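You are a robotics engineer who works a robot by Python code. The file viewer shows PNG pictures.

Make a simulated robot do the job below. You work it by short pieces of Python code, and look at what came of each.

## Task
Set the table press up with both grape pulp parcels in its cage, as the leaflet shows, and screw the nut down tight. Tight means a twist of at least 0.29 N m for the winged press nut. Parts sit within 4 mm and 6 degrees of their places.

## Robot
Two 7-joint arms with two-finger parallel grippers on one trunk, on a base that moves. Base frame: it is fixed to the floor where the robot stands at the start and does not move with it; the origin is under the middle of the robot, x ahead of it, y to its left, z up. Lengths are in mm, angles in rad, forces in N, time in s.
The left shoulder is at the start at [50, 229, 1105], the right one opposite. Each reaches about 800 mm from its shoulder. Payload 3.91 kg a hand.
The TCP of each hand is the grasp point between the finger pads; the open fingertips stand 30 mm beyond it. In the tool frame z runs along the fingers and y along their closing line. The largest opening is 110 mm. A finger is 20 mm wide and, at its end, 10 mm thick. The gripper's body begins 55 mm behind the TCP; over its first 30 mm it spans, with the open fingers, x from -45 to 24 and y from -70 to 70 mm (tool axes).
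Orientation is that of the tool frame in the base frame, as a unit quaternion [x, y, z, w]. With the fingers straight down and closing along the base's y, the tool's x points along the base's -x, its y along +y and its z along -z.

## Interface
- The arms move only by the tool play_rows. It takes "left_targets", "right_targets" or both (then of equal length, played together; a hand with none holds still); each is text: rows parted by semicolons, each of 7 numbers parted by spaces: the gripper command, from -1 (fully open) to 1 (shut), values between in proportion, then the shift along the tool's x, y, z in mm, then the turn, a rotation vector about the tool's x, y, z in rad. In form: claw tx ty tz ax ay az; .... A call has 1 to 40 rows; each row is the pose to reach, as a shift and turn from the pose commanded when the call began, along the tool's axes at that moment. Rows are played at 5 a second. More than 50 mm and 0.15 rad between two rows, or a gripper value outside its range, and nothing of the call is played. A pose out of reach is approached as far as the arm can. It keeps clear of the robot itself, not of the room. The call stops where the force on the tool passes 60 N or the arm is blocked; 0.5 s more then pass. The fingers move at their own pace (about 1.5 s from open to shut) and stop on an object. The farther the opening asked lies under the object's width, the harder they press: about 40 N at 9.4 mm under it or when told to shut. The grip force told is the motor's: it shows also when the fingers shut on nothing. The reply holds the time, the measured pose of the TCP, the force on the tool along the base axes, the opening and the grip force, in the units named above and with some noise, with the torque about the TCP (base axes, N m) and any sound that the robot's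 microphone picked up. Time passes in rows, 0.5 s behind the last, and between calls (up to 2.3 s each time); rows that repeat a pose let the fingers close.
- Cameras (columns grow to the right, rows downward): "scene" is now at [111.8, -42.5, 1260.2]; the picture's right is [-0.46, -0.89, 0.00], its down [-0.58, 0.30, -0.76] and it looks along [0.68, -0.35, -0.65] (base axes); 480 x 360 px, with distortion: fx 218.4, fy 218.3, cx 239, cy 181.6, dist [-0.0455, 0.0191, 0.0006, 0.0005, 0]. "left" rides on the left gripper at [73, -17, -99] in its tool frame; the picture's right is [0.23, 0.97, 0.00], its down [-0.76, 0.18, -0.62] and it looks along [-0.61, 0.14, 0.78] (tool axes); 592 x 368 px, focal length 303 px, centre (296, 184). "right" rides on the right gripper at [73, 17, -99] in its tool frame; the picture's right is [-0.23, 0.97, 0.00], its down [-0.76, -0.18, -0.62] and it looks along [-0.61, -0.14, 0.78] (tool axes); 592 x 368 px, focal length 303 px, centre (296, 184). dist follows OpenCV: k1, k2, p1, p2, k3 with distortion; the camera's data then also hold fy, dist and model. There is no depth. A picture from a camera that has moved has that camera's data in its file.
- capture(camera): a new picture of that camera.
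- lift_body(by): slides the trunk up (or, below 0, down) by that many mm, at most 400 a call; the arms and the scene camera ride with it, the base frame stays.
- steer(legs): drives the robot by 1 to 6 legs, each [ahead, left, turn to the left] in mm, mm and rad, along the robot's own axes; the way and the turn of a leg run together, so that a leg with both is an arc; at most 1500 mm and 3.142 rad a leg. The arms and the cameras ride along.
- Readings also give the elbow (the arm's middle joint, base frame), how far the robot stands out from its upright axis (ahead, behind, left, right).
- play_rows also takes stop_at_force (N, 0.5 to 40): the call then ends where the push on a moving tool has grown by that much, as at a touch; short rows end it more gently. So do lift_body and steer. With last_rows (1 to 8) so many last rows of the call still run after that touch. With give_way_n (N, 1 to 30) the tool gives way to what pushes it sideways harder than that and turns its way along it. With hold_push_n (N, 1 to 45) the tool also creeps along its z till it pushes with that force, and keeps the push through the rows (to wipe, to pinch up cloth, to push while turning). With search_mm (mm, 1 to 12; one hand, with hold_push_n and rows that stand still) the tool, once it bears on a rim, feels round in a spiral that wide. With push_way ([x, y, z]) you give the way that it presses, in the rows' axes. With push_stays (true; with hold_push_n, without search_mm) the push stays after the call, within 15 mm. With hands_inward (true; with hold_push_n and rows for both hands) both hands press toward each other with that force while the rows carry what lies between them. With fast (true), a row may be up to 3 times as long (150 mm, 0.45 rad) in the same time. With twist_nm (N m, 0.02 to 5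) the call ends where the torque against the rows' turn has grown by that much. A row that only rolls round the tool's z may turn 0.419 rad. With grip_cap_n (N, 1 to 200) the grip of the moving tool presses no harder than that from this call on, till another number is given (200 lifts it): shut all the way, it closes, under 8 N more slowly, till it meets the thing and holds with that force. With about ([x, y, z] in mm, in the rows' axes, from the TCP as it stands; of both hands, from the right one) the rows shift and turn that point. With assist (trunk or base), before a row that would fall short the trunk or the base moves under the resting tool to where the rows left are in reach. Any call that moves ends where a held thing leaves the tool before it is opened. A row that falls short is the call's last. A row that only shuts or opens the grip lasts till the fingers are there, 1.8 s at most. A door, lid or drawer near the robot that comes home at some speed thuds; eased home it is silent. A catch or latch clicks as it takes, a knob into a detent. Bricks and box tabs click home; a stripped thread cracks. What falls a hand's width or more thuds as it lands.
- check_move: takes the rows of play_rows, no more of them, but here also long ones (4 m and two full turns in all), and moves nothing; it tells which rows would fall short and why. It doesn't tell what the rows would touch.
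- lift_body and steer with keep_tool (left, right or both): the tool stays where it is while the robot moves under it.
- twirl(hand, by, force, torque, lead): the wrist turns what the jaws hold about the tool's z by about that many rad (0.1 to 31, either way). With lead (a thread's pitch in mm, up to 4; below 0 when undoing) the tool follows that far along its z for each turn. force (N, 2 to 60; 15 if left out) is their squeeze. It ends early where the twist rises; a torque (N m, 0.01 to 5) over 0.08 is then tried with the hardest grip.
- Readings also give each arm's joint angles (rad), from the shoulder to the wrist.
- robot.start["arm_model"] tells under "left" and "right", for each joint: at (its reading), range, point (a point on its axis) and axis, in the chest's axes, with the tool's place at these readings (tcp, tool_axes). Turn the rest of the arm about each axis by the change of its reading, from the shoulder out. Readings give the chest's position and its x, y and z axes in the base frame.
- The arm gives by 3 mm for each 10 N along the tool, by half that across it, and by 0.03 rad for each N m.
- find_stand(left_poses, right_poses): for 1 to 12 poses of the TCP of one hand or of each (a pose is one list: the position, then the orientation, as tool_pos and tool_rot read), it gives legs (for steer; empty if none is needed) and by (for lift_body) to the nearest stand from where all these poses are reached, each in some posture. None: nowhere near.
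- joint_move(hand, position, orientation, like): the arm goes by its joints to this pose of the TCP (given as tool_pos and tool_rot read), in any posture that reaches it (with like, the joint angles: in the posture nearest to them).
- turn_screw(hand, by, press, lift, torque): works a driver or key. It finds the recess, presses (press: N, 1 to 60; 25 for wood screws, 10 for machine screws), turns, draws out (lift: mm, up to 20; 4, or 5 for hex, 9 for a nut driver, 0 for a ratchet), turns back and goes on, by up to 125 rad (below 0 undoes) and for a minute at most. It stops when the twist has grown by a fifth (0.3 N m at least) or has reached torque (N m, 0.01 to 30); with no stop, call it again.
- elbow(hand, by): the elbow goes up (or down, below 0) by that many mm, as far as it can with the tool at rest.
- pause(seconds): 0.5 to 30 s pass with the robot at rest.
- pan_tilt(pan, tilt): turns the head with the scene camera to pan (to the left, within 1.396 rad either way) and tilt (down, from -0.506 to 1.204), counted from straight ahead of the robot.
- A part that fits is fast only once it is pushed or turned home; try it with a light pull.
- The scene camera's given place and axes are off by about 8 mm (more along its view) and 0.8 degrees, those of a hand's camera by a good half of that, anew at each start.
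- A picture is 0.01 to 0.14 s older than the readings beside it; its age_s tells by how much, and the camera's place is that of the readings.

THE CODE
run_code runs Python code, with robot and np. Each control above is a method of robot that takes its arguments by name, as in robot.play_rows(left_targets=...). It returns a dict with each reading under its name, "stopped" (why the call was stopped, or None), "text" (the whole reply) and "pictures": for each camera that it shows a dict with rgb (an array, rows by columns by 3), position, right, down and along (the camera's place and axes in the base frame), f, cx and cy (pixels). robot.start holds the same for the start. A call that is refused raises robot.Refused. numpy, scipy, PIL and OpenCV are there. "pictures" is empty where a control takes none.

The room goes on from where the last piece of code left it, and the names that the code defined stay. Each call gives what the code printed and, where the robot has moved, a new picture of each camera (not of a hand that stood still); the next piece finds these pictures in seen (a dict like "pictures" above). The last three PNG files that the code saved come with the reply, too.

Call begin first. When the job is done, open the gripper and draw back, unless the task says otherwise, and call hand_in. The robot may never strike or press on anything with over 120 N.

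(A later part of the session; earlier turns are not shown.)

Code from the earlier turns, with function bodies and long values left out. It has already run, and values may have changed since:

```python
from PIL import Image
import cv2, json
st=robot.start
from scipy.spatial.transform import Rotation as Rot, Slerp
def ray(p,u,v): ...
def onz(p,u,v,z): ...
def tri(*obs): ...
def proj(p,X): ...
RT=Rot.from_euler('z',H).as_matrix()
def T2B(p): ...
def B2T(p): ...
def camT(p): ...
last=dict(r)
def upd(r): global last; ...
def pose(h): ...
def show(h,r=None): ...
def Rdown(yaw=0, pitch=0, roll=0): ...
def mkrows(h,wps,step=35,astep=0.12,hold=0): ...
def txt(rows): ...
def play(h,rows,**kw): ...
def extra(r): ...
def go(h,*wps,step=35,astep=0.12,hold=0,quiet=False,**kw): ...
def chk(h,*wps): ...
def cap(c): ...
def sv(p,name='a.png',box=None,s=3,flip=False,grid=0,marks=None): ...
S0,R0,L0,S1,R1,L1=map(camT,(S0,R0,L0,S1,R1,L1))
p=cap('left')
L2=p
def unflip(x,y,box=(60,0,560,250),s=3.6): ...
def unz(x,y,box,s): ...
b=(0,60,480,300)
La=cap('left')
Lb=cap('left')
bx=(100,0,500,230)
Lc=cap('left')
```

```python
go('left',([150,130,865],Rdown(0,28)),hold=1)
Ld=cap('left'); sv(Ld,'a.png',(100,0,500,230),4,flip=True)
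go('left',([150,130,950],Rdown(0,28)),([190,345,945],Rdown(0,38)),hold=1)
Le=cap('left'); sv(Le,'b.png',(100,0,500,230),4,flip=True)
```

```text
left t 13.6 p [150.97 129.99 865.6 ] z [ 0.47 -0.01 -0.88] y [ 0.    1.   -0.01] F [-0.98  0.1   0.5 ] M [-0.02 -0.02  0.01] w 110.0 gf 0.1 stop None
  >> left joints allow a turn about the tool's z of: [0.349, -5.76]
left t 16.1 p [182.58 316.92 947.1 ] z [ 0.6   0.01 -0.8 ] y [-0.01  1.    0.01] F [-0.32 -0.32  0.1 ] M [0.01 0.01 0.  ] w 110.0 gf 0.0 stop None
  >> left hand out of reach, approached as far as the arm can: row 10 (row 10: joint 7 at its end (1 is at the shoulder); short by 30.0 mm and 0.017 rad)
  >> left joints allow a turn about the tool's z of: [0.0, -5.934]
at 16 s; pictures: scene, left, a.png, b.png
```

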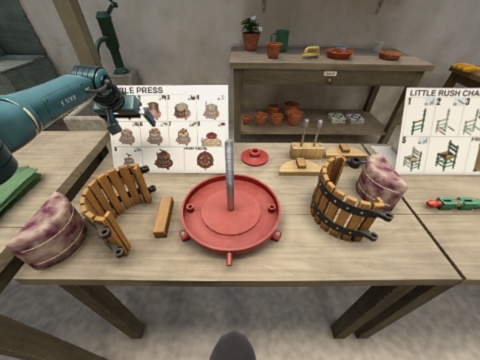

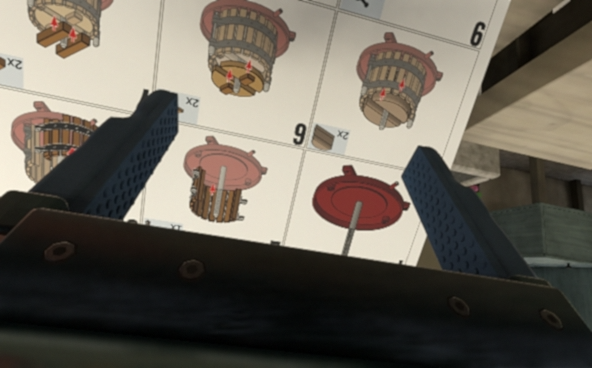

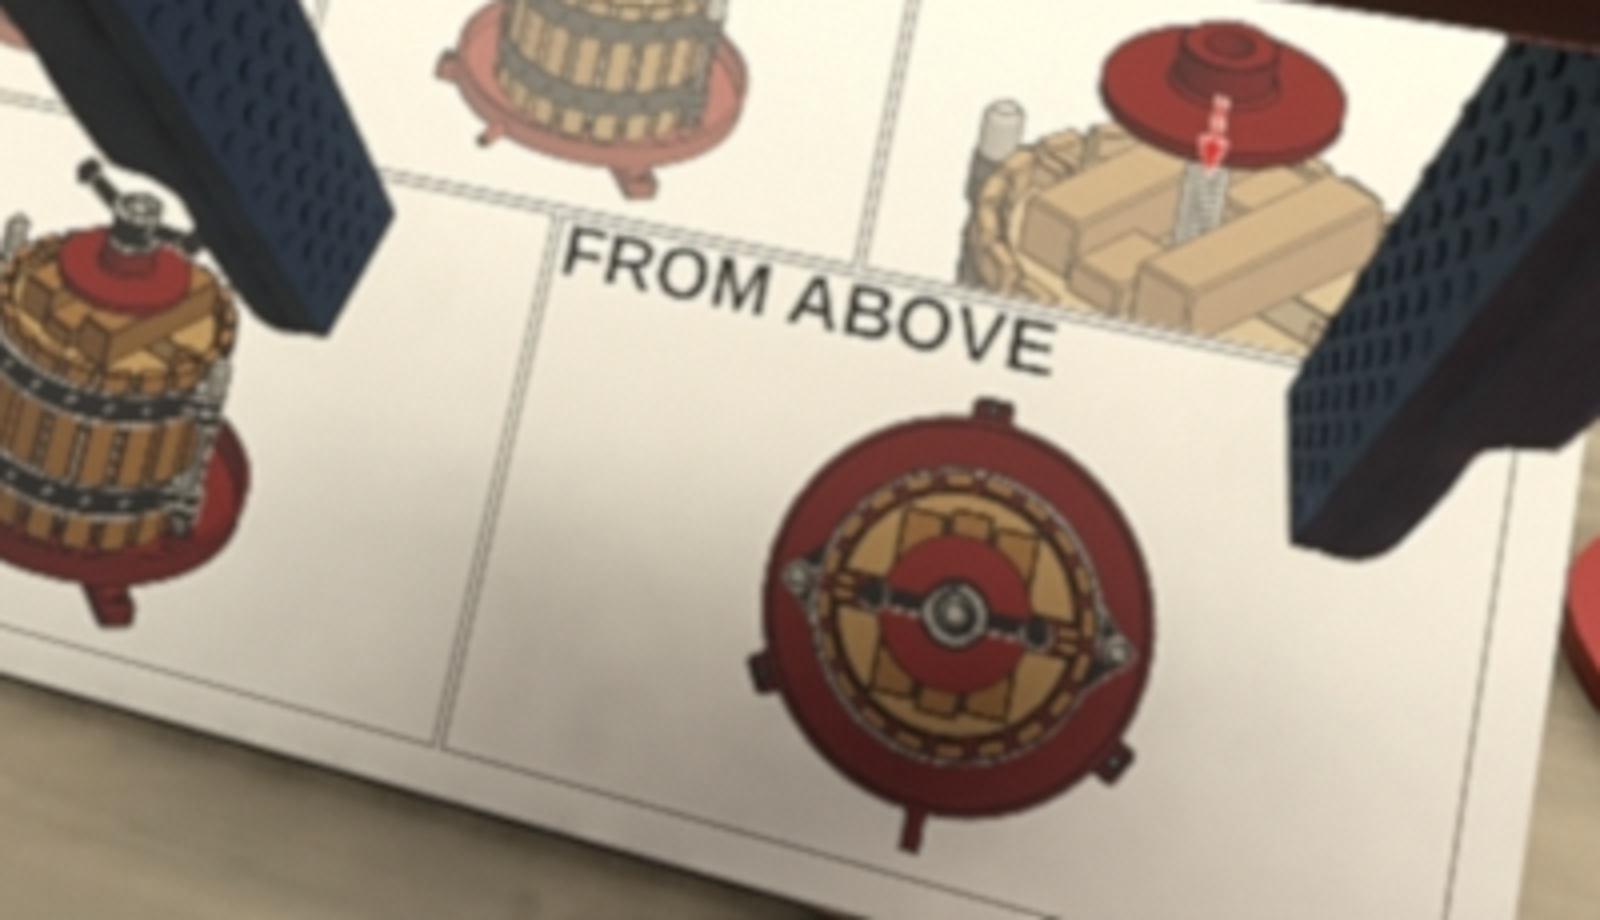

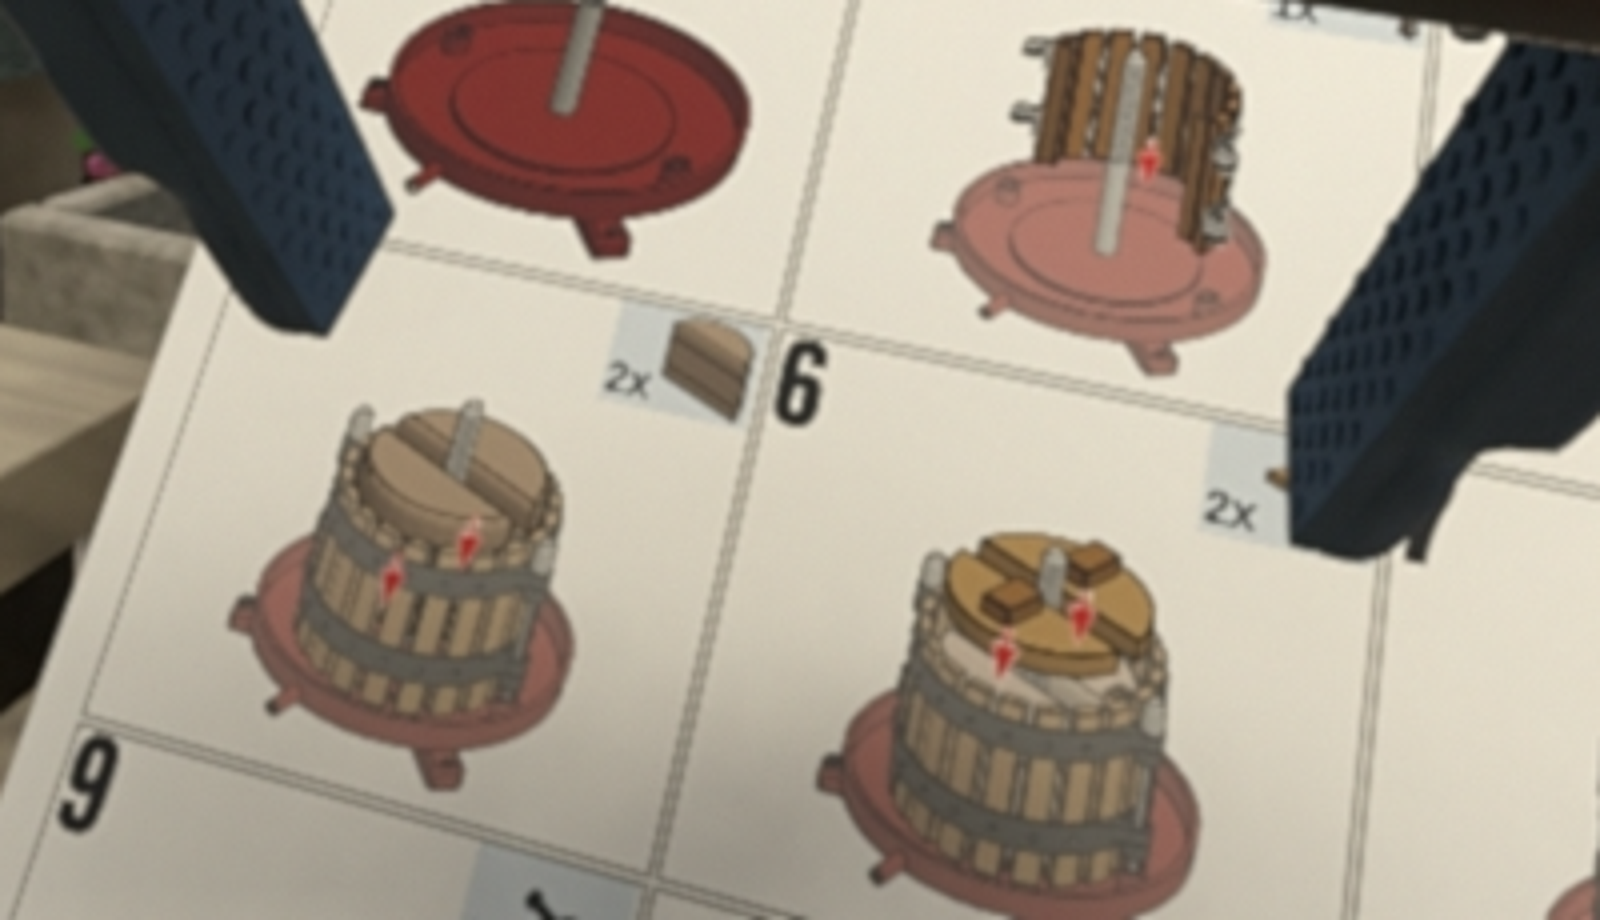

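```python
go('left',([60,280,1050],Rdown(10,25)),([-100,280,1080],Rdown(30,0)))
chk('right',([-130,-300,1100],Rdown(90,0)),([-130,-300,1100],Rdown(180,0)))
chk('right',([-130,-300,1100],Rdown(-90,0)),([-130,-300,1100],Rdown(-180,0)))
```

```text
left t 18.4 p [-101.91  277.   1082.  ] z [ 0.01  0.01 -1.  ] y [-0.5   0.87  0.  ] F [-0.35  0.1   0.5 ] M [-0.03 -0.02 -0.03] w 110.0 gf 0.1 stop None
  >> left joints allow a turn about the tool's z of: [1.047, -5.061]
right right hand would fall short: row 2, 3, 4, 5, 6, 7, 8 (row 2: joint 6, 7 at its end (1 is at the shoulder); short by 11.0 mm and 0.122 rad; another posture of the arm reaches the last pose; with assist the robot looks for a place from which the rows are in reach)
right every row is in reach
at 18 s; pictures: scene, left
```

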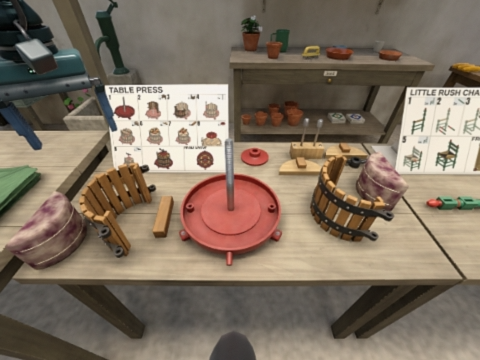

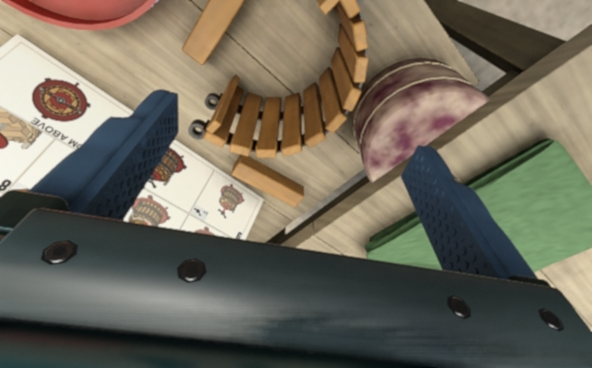

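```python
go('right',([-130,-300,1100],Rdown(-90,0)),([-130,-300,1100],Rdown(-180,0)),([-150,-300,1060],Rdown(-215,25)),astep=0.14)
Ra=cap('right'); sv(Ra,'a.png',None,2.5)
print(last['stands out'])
```

```text
right t 24.8 p [-151.08 -299.43 1061.8 ] z [-0.35  0.24 -0.91] y [-0.57 -0.82  0.01] F [ 0.28 -0.22  0.4 ] M [-0.01 -0.   -0.02] w 110.0 gf 0.1 stop None
  >> right joints allow a turn about the tool's z of: [2.094, -4.189]
[545.0, 295.0, 523.0, 504.0]
at 25 s; pictures: scene, right, a.png
```

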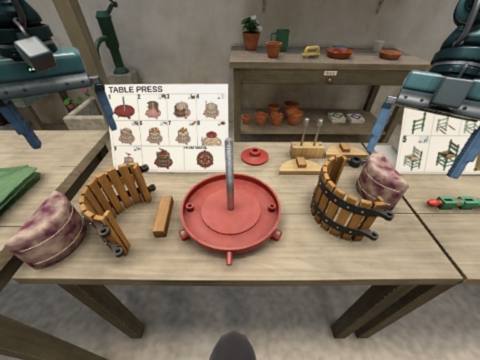

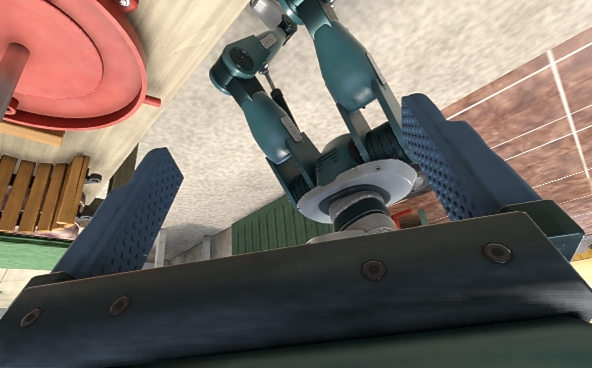

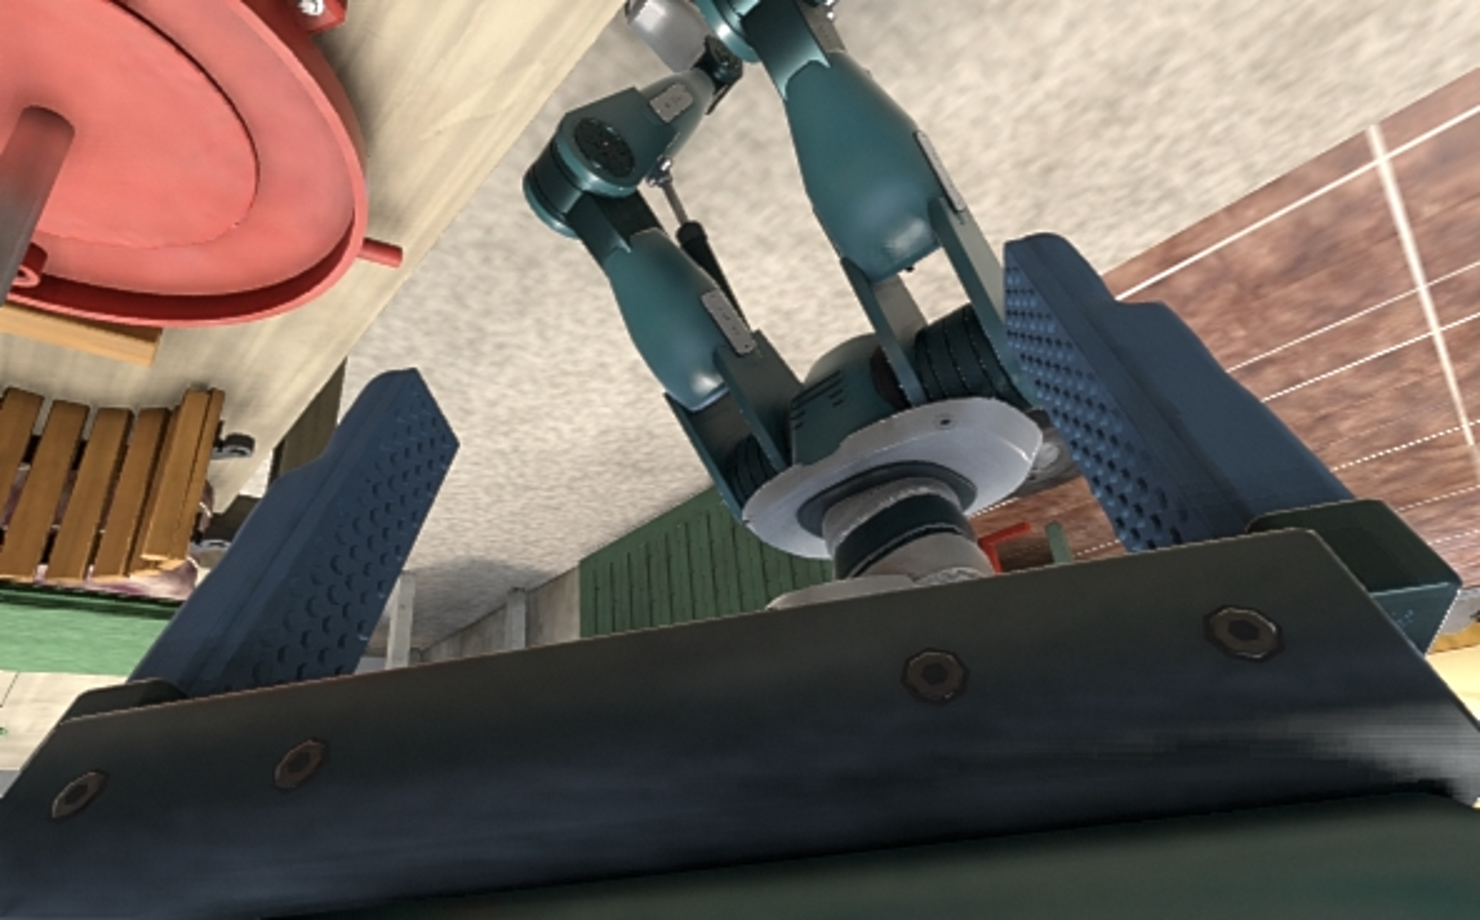

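```python
go('right',([-150,-300,1100],Rdown(-180,0)),([-150,-280,1100],Rdown(-90,0)),astep=0.14)
r=upd(robot.steer(legs=[[120,0,0]],stop_at_force=10)); extra(r)
print(B2T(last['chest position']),last['robot x, y, heading']); show('left'); show('right')
```

```text
right t 28.9 p [-151.17 -279.76 1100.6 ] z [ 0.01  0.01 -1.  ] y [1.   0.01 0.01] F [1.04 0.35 0.7 ] M [-0.02 -0.03 -0.03] w 110.0 gf 0.0 stop None
  >> right joints allow a turn about the tool's z of: [4.014, -2.269]
[-455.95   -5.4  1112.2 ] [183.0, -303.3, -0.318]
left t 31.9 p [  19.52  277.11 1080.9 ] z [ 0.01  0.   -1.  ] y [-0.5   0.87  0.  ] F [-0.28  0.22 -0.4 ] M [0.02 0.02 0.02] w 110.0 gf 0.0 stop None
right t 31.9 p [ -28.73 -278.89 1100.4 ] z [ 0.01  0.01 -1.  ] y [1.   0.   0.01] F [-0.41 -0.03 -0.1 ] M [ 0.    0.   -0.04] w 110.0 gf 0.0 stop None
at 32 s; pictures: scene, right, left
```

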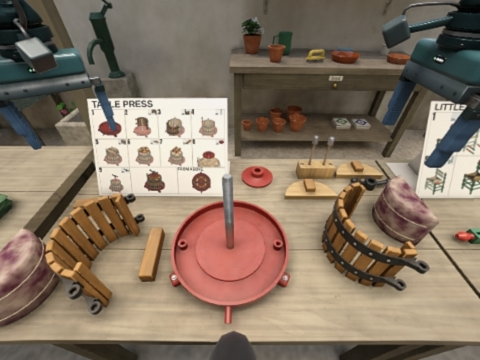

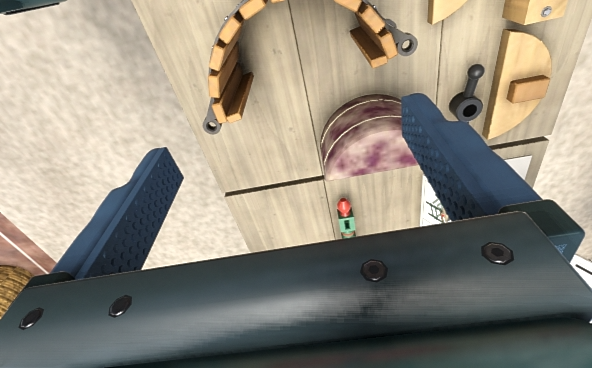

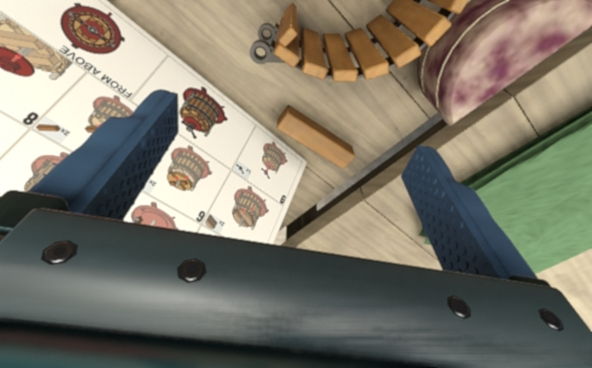

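```python
CAM={'left':(np.array([73,-17,-99.]),np.array([[0.2259,0.9742,0],[-0.762,0.176,-0.623],[-0.6068,0.1421,0.782]])),
     'right':(np.array([73,17,-99.]),np.array([[-0.2287,0.9735,0],[-0.7613,-0.1786,-0.6233],[-0.6068,-0.1427,0.782]]))}
def lookpose(h,tg,yaw,pitch,dist,uv=(296,85),roll=0):
    R=Rdown(yaw,pitch,roll); c,A=CAM[h]
    d=A[2]+A[0]*(uv[0]-296)/303+A[1]*(uv[1]-184)/303; d/=np.linalg.norm(d)
    return np.array(tg,float)-dist*(R@d)-R@c, R
V=[]
def snap(h):
    p=cap(h); p['tp'],p['tR']=pose(h); p['h']=h; p['id']=len(V); V.append(p); return p
def sheet(ids,name='m.png',cols=3,box=(0,0,592,260)):
    ims=[V[i]['rgb'][box[1]:box[3],box[0]:box[2]].copy() for i in ids]
    for i,a in zip(ids,ims): cv2.putText(a,str(i),(5,a.shape[0]-8),0,0.8,(255,255,0),2)
    while len(ims)%cols: ims.append(np.zeros_like(ims[0]))
    Image.fromarray(np.vstack([np.hstack(ims[i:i+cols]) for i in range(0,len(ims),cols)])).save(name)
go('left',([-100,330,1100],Rdown(40,0)))
tg=[-26,10,750]
views=[(-90,-22,430),(-135,-15,430),(-180,-15,430),(-225,-10,430),(-270,0,430)]
for v in views:
    P=lookpose('right',tg,*v); print(v,P[0])
chk('right',*[lookpose('right',tg,*v) for v in views])
```

```text
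left t 33.2 p [-100.99  333.04 1097.3 ] z [ 0. -0. -1.] y [-0.64  0.77 -0.  ] F [0.44 0.25 0.  ] M [0.03 0.03 0.  ] w 110.0 gf 0.1 stop None
  >> left joints allow a turn about the tool's z of: [1.222, -4.712]
(-90, -22, 430) [  -8.53  -35.82 1059.21]
(-135, -15, 430) [ -19.16   -7.87 1062.49]
(-180, -15, 430) [ -33.8    -7.47 1062.49]
(-225, -10, 430) [ -24.59  -16.12 1061.98]
(-270, 0, 430) [ -43.47  -63.35 1053.86]
right right hand would fall short: row 2, 3, 4, 5, 6, 7, 8, 9, 10 (row 2: joint 1, 2 at its end (1 is at the shoulder); short by 22.0 mm and 0.035 rad; another posture of the arm reaches the last pose; with assist the robot looks for a place from which the rows are in reach)
at 33 s; pictures: scene, left
```

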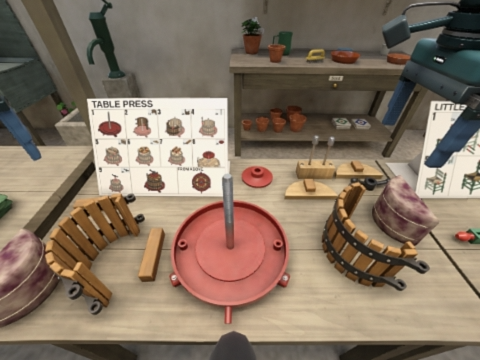

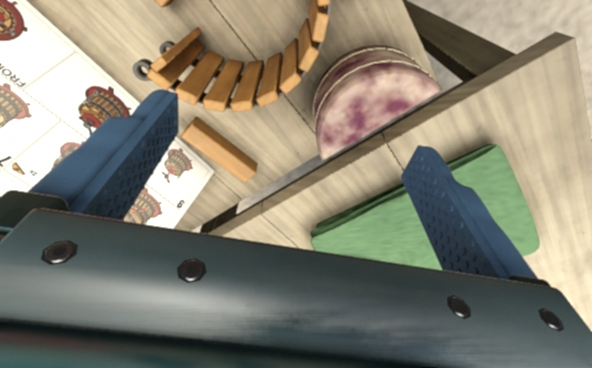

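```python
AM=st['arm_model']
from scipy.optimize import least_squares
def fkc(h,q):
    m=AM[h]; R=np.eye(3); t=np.zeros(3); pts=[]
    for i in range(7):
        a=np.array(m['axis'][i]); a=a/np.linalg.norm(a); p=np.array(m['point'][i])
        pts.append(R@p+t)
        Ri=Rot.from_rotvec(a*(q[i]-m['at'][i])).as_matrix()
        t=R@(p-Ri@p)+t; R=R@Ri
    return R@np.array(m['tcp'])+t, R@np.array(m['tool_axes']).T, np.array(pts)
def chest():
    return B2T(last['chest position']), RT.T@np.array(last['chest axes']).T
def fk(h,q,ch=None):
    c,C=ch or chest(); p,R,pts=fkc(h,q); return c+C@p, C@R, c+pts@C.T
def ik(h,p,R,q0,ch=None,wq=0.3):
    rg=np.array(AM[h]['range']); ch=ch or chest(); q0=np.clip(q0,rg[:,0]+.03,rg[:,1]-.03)
    def f(q):
        a,b,_=fk(h,q,ch); return np.r_[a-p,300*Rot.from_matrix(b@R.T).as_rotvec(),wq*(q-q0)]
    s=least_squares(f,q0,bounds=(rg[:,0]+.02,rg[:,1]-.02))
    return s.x,np.linalg.norm(s.fun[:6])
def margin(h,q):
    rg=np.array(AM[h]['range']); return np.minimum(q-rg[:,0],rg[:,1]-q)
def iks(h,p,R,ch=None,n=12,pr=True):
    rg=np.array(AM[h]['range']); rs=np.random.RandomState(0); out=[]
    for i in range(n):
        q,e=ik(h,np.array(p,float),R,rs.uniform(rg[:,0],rg[:,1]),ch,0.05)
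        if e<2: out.append(q)
    out.sort(key=lambda q:-margin(h,q).min())
    if pr:
        for q in out[:5]: print(q,'m %.2f'%margin(h,q).min(),'elbow',fk(h,q,ch)[2][3])
        if not out: print('none')
    return out
for h in('left','right'):
    q=np.array(last[h+'_joint angles']); print(q,fk(h,q)[0],pose(h)[0],fk(h,q)[2][3])
for y in (0,-90,-180):
    print(y); iks('right',[-26,10,1050],Rdown(y))
print();iks('right',[-26,10,880],Rdown(-90))
```

```text
[ 2.15  1.27 -1.64  1.98 -1.2   1.94 -1.68] [-100.63  333.71 1097.48] [-100.99  333.04 1097.3 ] [-312.28  513.83 1171.78]
[-0.66  2.26  0.94  1.77 -1.02  1.59 -0.86] [ -28.9  -279.5  1100.05] [ -28.35 -279.09 1100.2 ] [-267.82 -463.6  1270.37]
0
[ 2.2   0.14 -1.96  1.52 -0.92  1.37 -1.95] m 0.54 elbow [-150.72 -259.32 1287.94]
[ 2.    0.19 -1.7   1.52 -1.15  1.55 -1.84] m 0.46 elbow [-124.19 -274.14 1237.5 ]
[ 1.8   0.19 -1.45  1.52  1.79 -1.74  1.36] m 0.27 elbow [-106.38 -274.43 1185.25]
[ 1.66  0.16 -1.27  1.52 -1.49  1.89 -1.76] m 0.12 elbow [ -98.42 -266.07 1145.52]
[ 1.57  0.13 -1.15  1.52  1.55 -1.99  1.39] m 0.02 elbow [ -95.85 -256.26 1119.22]
-90
[ 2.12  0.17 -1.85  1.52 -1.02  1.44 -0.33] m 0.57 elbow [-138.95 -267.2  1268.06]
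[ 2.02  0.19 -1.73  1.52 -1.13  1.53 -0.28] m 0.48 elbow [-126.83 -273.21 1243.54]
[ 1.57  0.13 -1.15  1.52  1.55 -1.99  2.96] m 0.02 elbow [ -95.85 -256.27 1119.22]
[ 1.57  0.13 -1.15  1.52  1.55 -1.99  2.96] m 0.02 elbow [ -95.85 -256.27 1119.22]
[ 1.57  0.13 -1.15  1.52 -1.6   1.99 -0.18] m 0.02 elbow [ -95.85 -256.24 1119.07]
-180
[ 2.1   0.17 -1.83  1.52 -1.04  1.46  1.25] m 0.55 elbow [-136.58 -268.62 1263.62]
[ 1.62  0.15 -1.22  1.52  1.61 -1.93 -1.76] m 0.08 elbow [ -97.12 -262.57 1134.93]
[ 1.57  0.13 -1.15  1.52 -1.6   1.99  1.39] m 0.02 elbow [ -95.85 -256.29 1119.07]
[ 1.57  0.13 -1.15  1.52  1.55 -1.99 -1.76] m 0.02 elbow [ -95.86 -256.31 1119.22]

[ 1.8   0.14 -1.98  1.6  -1.34  1.2  -0.21] m 0.55 elbow [-102.58 -261.14 1174.89]
[ 1.96  0.05 -2.18  1.6  -1.13  1.02 -0.28] m 0.38 elbow [-114.25 -235.26 1219.81]
[ 1.02  0.09 -1.04  1.6   0.98 -1.99  2.8 ] m 0.02 elbow [-135.75 -246.85  958.88]
[ 1.02  0.09 -1.04  1.6   0.98 -1.99  2.8 ] m 0.02 elbow [-135.75 -246.85  958.88]
[ 1.02  0.09 -1.04  1.6  -2.16  1.99 -0.34] m 0.02 elbow [-135.83 -246.79  958.73]
at 33 s; pictures: none, as the robot has not moved
```

```python
def jm(h,p,R,like=None):
    kw={} if like is None else dict(like=[float(x) for x in like])
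    r=upd(robot.joint_move(hand=h,position=[float(x) for x in T2B(p)],orientation=[float(x) for x in Rot.from_matrix(RT@R).as_quat()],**kw))
    show(h); extra(r); print(last[h+'_joint angles']); return r
def q_(h): return np.array(last[h+'_joint angles'])
q,e=ik('right',np.array([-20,-150,1100.]),Rdown(-90),np.array([2.1,0.4,-1.8,1.5,-1.05,1.45,-0.3])); print(q,e)
jm('right',[-20,-150,1100],Rdown(-90),q)
views=[(-90,-15,440),(-135,-15,440),(-180,-10,440),(-225,-10,440),(-270,0,440)]
chk('right',*[lookpose('right',tg,*v) for v in views])
```

```text
[ 2.18  0.62 -1.81  1.7  -1.07  1.64 -0.53] 0.0001496342864655056
right t 39.6 p [ -19.87 -150.17 1100.5 ] z [ 0.  0. -1.] y [1. 0. 0.] F [-0.35  0.41 -0.4 ] M [0.02 0.02 0.  ] w 110.0 gf 0.1 stop None
[2.206, 0.611, -1.843, 1.696, -1.051, 1.618, -0.546]
right right hand would fall short: row 10 (row 10: joint 6, 7 at its end (1 is at the shoulder); short by 2.0 mm and 0.297 rad; another posture of the arm reaches the last pose; with assist the robot looks for a place from which the rows are in reach)
at 40 s; pictures: scene, right
```

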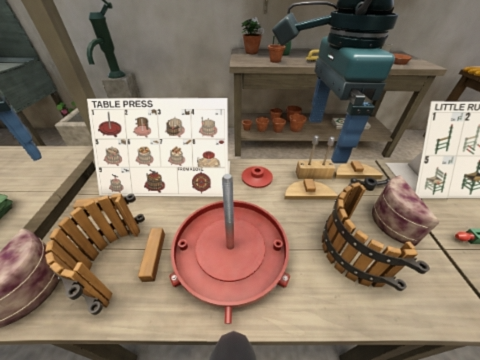

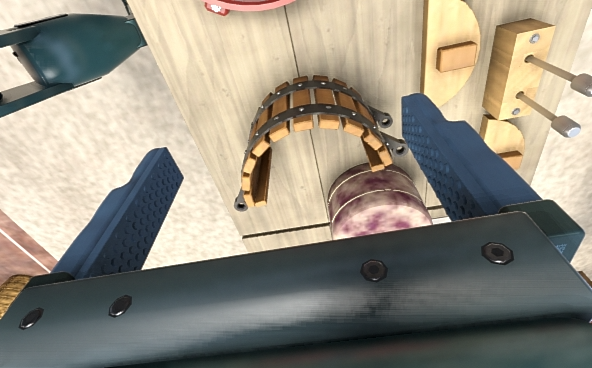

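```python
snap('right')
def visit(h,P,**kw):
    go(h,P,hold=2,astep=0.14,quiet=True,**kw); 
    if last['stopped'] or 'reach' in last['text']: extra(last); print(last['stopped'])
    p=snap(h); print(p['id'],p['tp'],np.linalg.norm(p['tp']-P[0]).round(1)); return p
for v in [(-90,-15,440),(-135,-15,440),(-180,-10,440),(-230,-10,440)]:
    visit('right',lookpose('right',tg,*v))
tg2=[0,-300,780]
for v in [(-200,-10,380),(-140,-15,380),(-80,-20,380),(-10,-5,380)]:
    visit('right',lookpose('right',tg2,*v))
sheet(range(9))
```

```text
1 [  -7.99    5.36 1073.8 ] 2.7
2 [ -17.28   -9.84 1070.3 ] 3.0
3 [  -5.64   -8.4  1071.7 ] 0.9
4 [ -26.85  -18.8  1073.1 ] 1.6
5 [   7.67 -314.34 1040.9 ] 3.5
6 [  -0.46 -319.67 1043.6 ] 1.8
7 [  18.8  -332.67 1039.8 ] 1.3
8 [ -31.2  -279.71 1039.9 ] 1.6
at 56 s; pictures: scene, right, m.png
```

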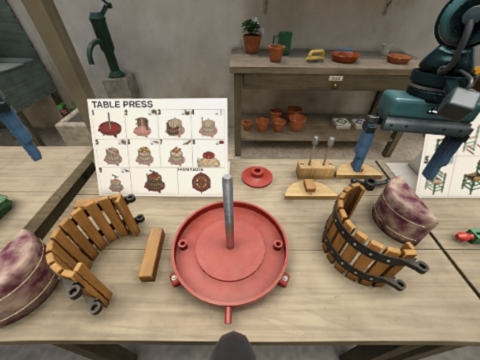

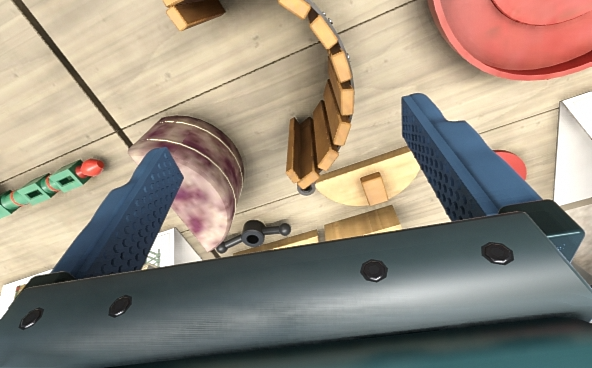

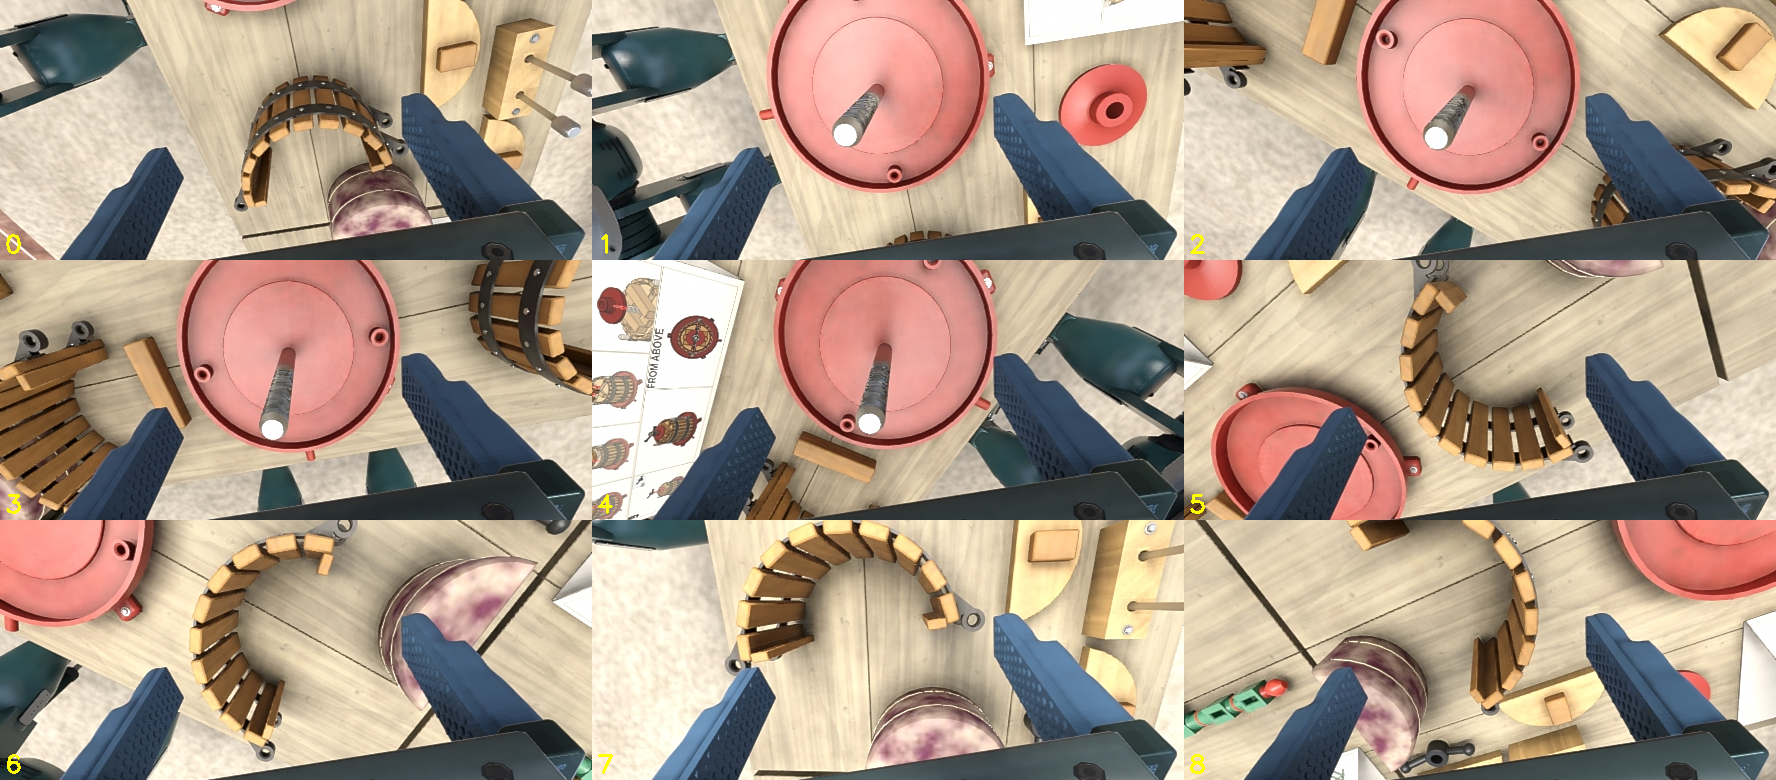

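```python
def gmask(h):
    m=np.ones((368,592),np.uint8)*255
    if h=='right':
        for poly in ([(0,285),(50,262),(100,195),(150,142),(170,142),(190,180),(145,262),(470,212),(395,135),(397,90),(430,88),(475,120),(545,195),(592,225),(592,368),(0,368)],): cv2.fillPoly(m,[np.array(poly)],0)
    else:
        cv2.fillPoly(m,[np.array([(0,190),(30,183),(105,115),(150,86),(183,88),(184,138),(130,215),(440,258),(397,180),(415,141),(440,143),(478,185),(550,275),(592,295),(592,368),(0,368)])],0)
    return m
sift=cv2.SIFT_create(nfeatures=3000,contrastThreshold=0.01)
def feats(p):
    if 'kp' not in p:
        g=cv2.cvtColor(p['rgb'],cv2.COLOR_RGB2GRAY); g=cv2.resize(g,None,fx=2,fy=2,interpolation=cv2.INTER_CUBIC)
        g=cv2.createCLAHE(3,(6,6)).apply(g)
        k,d=sift.detectAndCompute(g,cv2.resize(gmask(p['h']),None,fx=2,fy=2))
        p['kp']=(np.array([a.pt for a in k])-0.25+.5)/2-.5; p['de']=d
    return p['kp'],p['de']
def rays(p,uv):
    d=p['along']+np.outer((uv[:,0]-p['cx'])/p['f'],p['right'])+np.outer((uv[:,1]-p['cy'])/p['f'],p['down'])
    return d/np.linalg.norm(d,axis=1)[:,None]
def pairres(a,b,ua,ub):
    da,db=rays(a,ua),rays(b,ub); w=b['position']-a['position']; n=np.cross(da,db); nn=np.linalg.norm(n,axis=1)
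    e=n@w/nn; ta=np.einsum('ij,ij->i',np.cross(w,db),n)/nn**2
    return e,a['position']+da*ta[:,None],ta
def matches(ids):
    M=[]
    bf=cv2.BFMatcher()
    for i in ids:
        for j in ids:
            if j<=i: continue
            (ka,da),(kb,db)=feats(V[i]),feats(V[j])
            m=[x for x,y in bf.knnMatch(da,db,k=2) if x.distance<0.72*y.distance]
            if len(m)<4: continue
            ua=ka[[x.queryIdx for x in m]];ub=kb[[x.trainIdx for x in m]]
            e,X,t=pairres(V[i],V[j],ua,ub)
            ok=(abs(e)<15)&(X[:,2]>680)&(X[:,2]<1020)&(t>50)
            if ok.sum()>=4: M.append((i,j,ua[ok],ub[ok]))
    return M
M=matches(range(9))
for i,j,ua,ub in M:
    e,X,t=pairres(V[i],V[j],ua,ub); print(i,j,len(ua),np.median(e).round(2),np.median(abs(e-np.median(e))).round(2),np.median(X[:,2]).round(1))
for p in V: print(p['tR'].T@(p['position']-p['tp']),p['f'],p['age_s'])
```

```text
0 1 35 1.31 0.25 741.6
0 2 26 -1.2 0.49 707.2
0 3 5 -3.05 0.22 827.0
0 5 25 14.26 0.54 748.0
0 6 26 7.47 0.5 752.4
0 7 39 -0.23 0.64 738.1
0 8 24 10.96 0.29 731.8
1 2 61 5.81 0.36 789.5
1 3 29 12.06 0.69 760.7
1 5 7 14.42 0.39 751.3
1 6 13 7.24 0.39 751.4
1 8 9 10.81 0.16 730.5
2 3 34 6.21 0.57 733.2
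2 4 18 11.95 2.49 773.0
2 5 28 10.23 0.2 740.6
2 6 16 2.36 0.23 743.4
2 7 5 -3.24 0.37 728.2
3 4 24 7.66 1.71 777.8
3 6 5 -4.71 0.67 741.8
4 5 9 -2.43 0.34 758.4
5 6 83 7.11 0.18 734.9
5 7 42 14.63 0.31 779.1
6 7 137 9.38 0.32 852.8
6 8 41 14.07 0.45 761.4
7 8 59 4.38 0.65 769.0
[ 72.87  16.85 -98.  ] 302.6 0.023
[ 71.6   16.49 -97.2 ] 302.6 0.029
[ 73.57  17.37 -99.47] 302.6 0.04
[ 72.39  17.62 -98.82] 302.6 0.035
[ 72.19  17.86 -97.51] 302.6 0.028
[ 72.98  17.34 -97.36] 302.6 0.02
[ 73.02  17.49 -97.66] 302.6 0.047
[ 72.64  17.   -98.47] 302.6 0.04
[ 72.2   17.84 -99.15] 302.6 0.049
at 56 s; pictures: none, as the robot has not moved
```

```python
CAL={'left':np.zeros(7),'right':np.zeros(7)}
def corr(p,c=None,dv=None):
    c=CAL[p['h']] if c is None else c
    raw=p.get('raw') or {k:p[k] for k in('position','right','down','along','f')}
    A=np.stack([raw['right'],raw['down'],raw['along']],1)
    U,_,Vt=np.linalg.svd(A); A=U@Vt
    pos=raw['position']+A@c[:3]; A=A@Rot.from_rotvec(c[3:6]/1000).as_matrix()
    if dv is not None: pos=pos+dv[:3]; A=Rot.from_rotvec(dv[3:]/1000).as_matrix()@A
    q=dict(p); q.update(raw=raw,position=pos,right=A[:,0],down=A[:,1],along=A[:,2],f=raw['f']+c[6]); return q
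def matches(ids,gate=30,only=None):
    M=[]; bf=cv2.BFMatcher()
    for i in ids:
        for j in ids:
            if j<=i or (only is not None and i not in only and j not in only): continue
            (ka,da),(kb,db)=feats(V[i]),feats(V[j])
            m=[x for x,y in bf.knnMatch(da,db,k=2) if x.distance<0.72*y.distance]
            if len(m)<4: continue
            ua=ka[[x.queryIdx for x in m]];ub=kb[[x.trainIdx for x in m]]
            e,X,t=pairres(V[i],V[j],ua,ub)
            ok=(abs(e)<gate)&(X[:,2]>680)&(X[:,2]<1020)&(t>50)
            if ok.sum()>=5: M.append((i,j,ua[ok],ub[ok]))
    return M
def calib(M,hands,perview=True,sp=0.5,sr=1.0):
    ids=sorted({m[0] for m in M}|{m[1] for m in M}); nh=len(hands)
    def unpack(x):
        C=dict(CAL); 
        for k,h in enumerate(hands): C[h]=x[7*k:7*k+7]
        return C,{i:corr(V[i],C[V[i]['h']],x[7*nh+6*k:7*nh+6*k+6] if perview else None) for k,i in enumerate(ids)}
    def f(x):
        C,W=unpack(x); r=[]
        for i,j,ua,ub in M:
            e,X,t=pairres(W[i],W[j],ua,ub); e=e/(np.abs(t)/303)/0.5
            r.append(np.sign(e)*np.sqrt(np.log1p(e*e)))
        for k in range(nh): r.append(x[7*k:7*k+7]/np.array([6,6,6,12,12,12,0.5]))
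        if perview: r.append((x[7*nh:].reshape(-1,6)/np.array([sp]*3+[sr]*3)).ravel())
        return np.concatenate(r)
    x0=np.r_[np.concatenate([CAL[h] for h in hands]),np.zeros(6*len(ids) if perview else 0)]
    s=least_squares(f,x0,max_nfev=60); C,W=unpack(s.x)
    cov=np.linalg.inv(s.jac.T@s.jac)
    for k,h in enumerate(hands): CAL[h]=C[h].copy(); print(h,C[h],'+-',np.sqrt(np.diag(cov))[7*k:7*k+7])
    if perview: print('view rms',np.sqrt((s.x[7*nh:].reshape(-1,6)**2).mean(0)))
    print('med res px',np.median(np.concatenate([abs(pairres(W[i],W[j],a,b)[0])/(pairres(W[i],W[j],a,b)[2]/303) for i,j,a,b in M])))
    return W
M=matches(range(9))
W=calib(M,['right'],False); W=calib(M,['right'],True)
for i,j,ua,ub in M:
    e,X,t=pairres(W[i],W[j],ua,ub); print(i,j,len(ua),np.median(e).round(2),np.percentile(X[:,2],[10,25,50]).round(1))
```

```text
right [ 6.18  6.76 -9.05  3.77  6.83 -0.97  0.18] +- [0.2  0.51 0.92 0.82 0.41 0.36 0.41]
med res px 0.5575853616436894
right [ 4.69  1.54 -1.24  2.64 10.64  0.95  0.2 ] +- [0.3  1.13 2.13 0.96 0.9  1.41 0.44]
view rms [0.26 0.26 0.27 0.26 0.71 0.61]
med res px 0.1779657779318956
0 1 35 0.02 [739.9 741.9 742.8]
0 2 26 0.07 [737.8 740.4 743.1]
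0 3 5 -0.15 [810.1 828.1 879.4]
0 5 28 -0.05 [741.  742.5 743.3]
0 6 26 0.03 [741.7 742.3 742.9]
0 7 39 0.04 [741.2 742.5 744.1]
0 8 25 -0.05 [742.  743.1 743.5]
1 2 64 0.0 [737.3 742.3 750.7]
1 3 31 -0.02 [729.8 741.9 747.8]
1 4 18 -0.07 [735.  740.5 743.7]
1 5 14 -0.08 [742.  742.6 742.9]
1 6 13 0.03 [703.  742.4 743.9]
1 8 9 0.19 [742.6 742.9 743.2]
2 3 35 0.07 [734.  741.3 755.7]
2 4 19 -0.29 [740.4 744.3 762.4]
2 5 28 0.0 [742.6 742.9 743.1]
2 6 16 0.04 [740.3 742.2 743.2]
2 7 5 0.01 [743.  743.  743.3]
3 4 24 0.28 [727.3 741.8 752. ]
3 6 5 -0.07 [742.6 742.6 743.3]
4 5 10 -0.13 [738.1 741.5 743.1]
5 6 98 0.06 [738.  741.8 746.6]
5 7 75 -0.0 [736.1 739.2 744. ]
5 8 43 0.07 [742.1 742.7 743.3]
6 7 137 0.05 [713.4 735.7 747.7]
6 8 45 -0.05 [742.3 742.6 742.9]
7 8 61 0.03 [741.9 742.7 743.4]
at 56 s; pictures: none, as the robot has not moved
```

```python
n0=len(V)
for t_,v in [([250,-400,760],(-10,5,330)),([270,-250,780],(0,10,330)),([280,-100,760],(10,15,320)),([250,-250,780],(-40,25,400)),([0,-300,800],(-60,10,380)),([-26,-100,780],(20,10,430))]:
    P=lookpose('right',t_,*v); print(P[0]); assert P[0][2]>940
    visit('right',P)
sheet(range(n0,len(V)))
```

```text
[ 195.04 -380.71  965.94]
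9 [ 194.54 -383.58  967.1 ] 3.1
[ 194.79 -240.54  980.15]
10 [ 197.95 -237.17  976.7 ] 5.8
[ 193.16 -106.52  944.67]
11 [ 193.28 -106.72  948.  ] 3.3
[ 126.58 -126.77 1003.23]
12 [ 123.68 -127.15 1004.4 ] 3.2
[ -38.39 -206.58 1043.33]
13 [ -38.47 -207.85 1045.3 ] 2.4
[-149.43 -126.33 1066.5 ]
14 [-150.27 -126.07 1065.2 ] 1.6
at 67 s; pictures: scene, right, m.png
```

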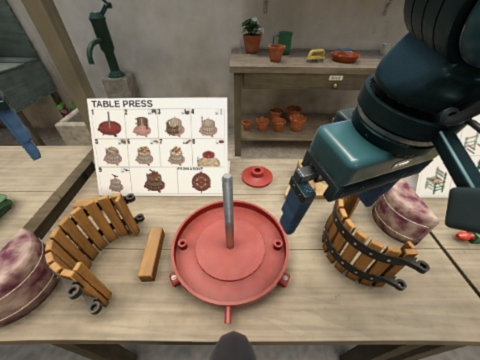

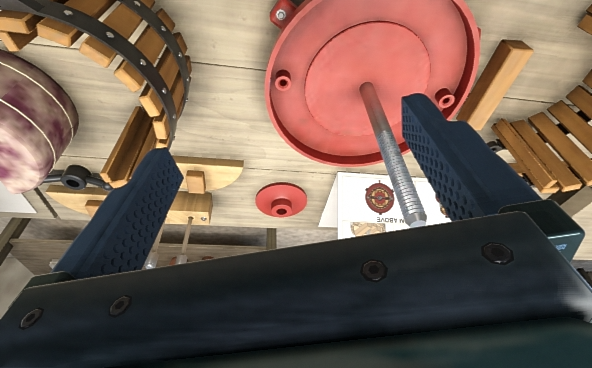

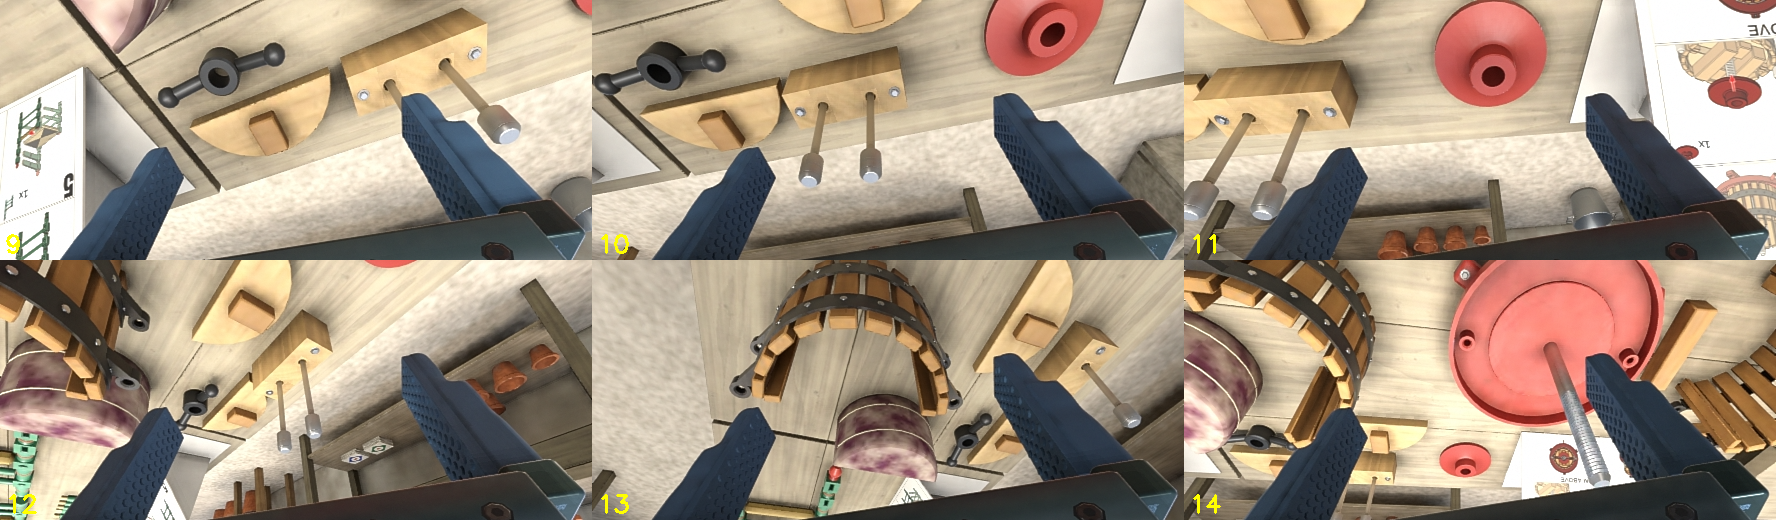

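```python
go('right',([-100,-330,1080],Rdown(-30,0)),quiet=True)
n0=len(V)
LV=[([0,330,780],(20,-10,400)),([0,330,780],(90,-15,400)),([-30,300,780],(150,-10,380)),([-50,350,780],(210,-10,380)),(tg,(200,-10,440)),(tg,(130,-15,440)),(tg,(70,-15,440)),(tg,(0,0,460)),([0,200,780],(0,15,400)),([100,380,760],(30,-10,350))]
for t_,v in LV: print(lookpose('left',t_,*v)[0])
chk('left',*[lookpose('left',t_,*v) for t_,v in LV])
```

```text
[  -8.18  310.88 1062.53]
[  15.17  340.45 1062.69]
[ -13.89  306.35 1042.89]
[ -47.45  367.13 1042.89]
[ -12.45   34.5  1071.8 ]
[ -16.42   27.19 1072.42]
[  -6.33   10.3  1072.42]
[-109.48   -9.99 1081.98]
[-132.29  184.83 1030.05]
[100.72 367.54 993.44]
left every row is in reach
at 69 s; pictures: scene, right
```

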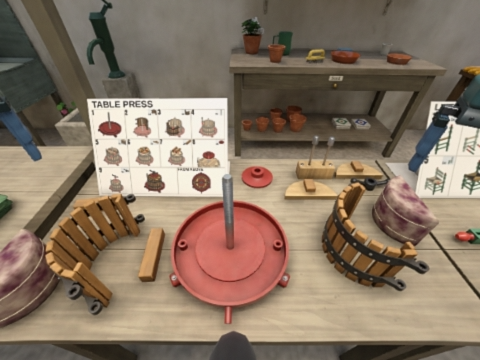

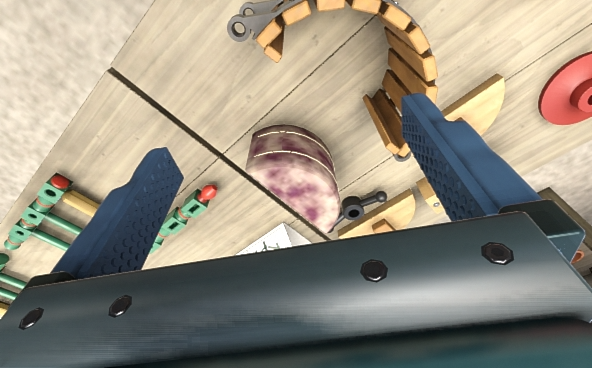

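```python
for t_,v in LV: visit('left',lookpose('left',t_,*v))
sheet(range(n0,len(V)))
```

```text
15 [  -5.84  311.37 1065.  ] 3.4
16 [  14.06  337.77 1063.7 ] 3.1
17 [ -15.46  306.39 1044.9 ] 2.6
18 [ -47.77  366.05 1042.  ] 1.4
19 [ -11.67   37.43 1069.5 ] 3.8
20 [ -16.59   24.32 1074.4 ] 3.5
21 [  -5.17    9.56 1072.5 ] 1.4
22 [-111.64   -9.29 1082.  ] 2.3
23 [-129.3   183.54 1030.6 ] 3.3
24 [ 97.98 368.74 989.8 ] 4.7
at 91 s; pictures: scene, left, m.png
```

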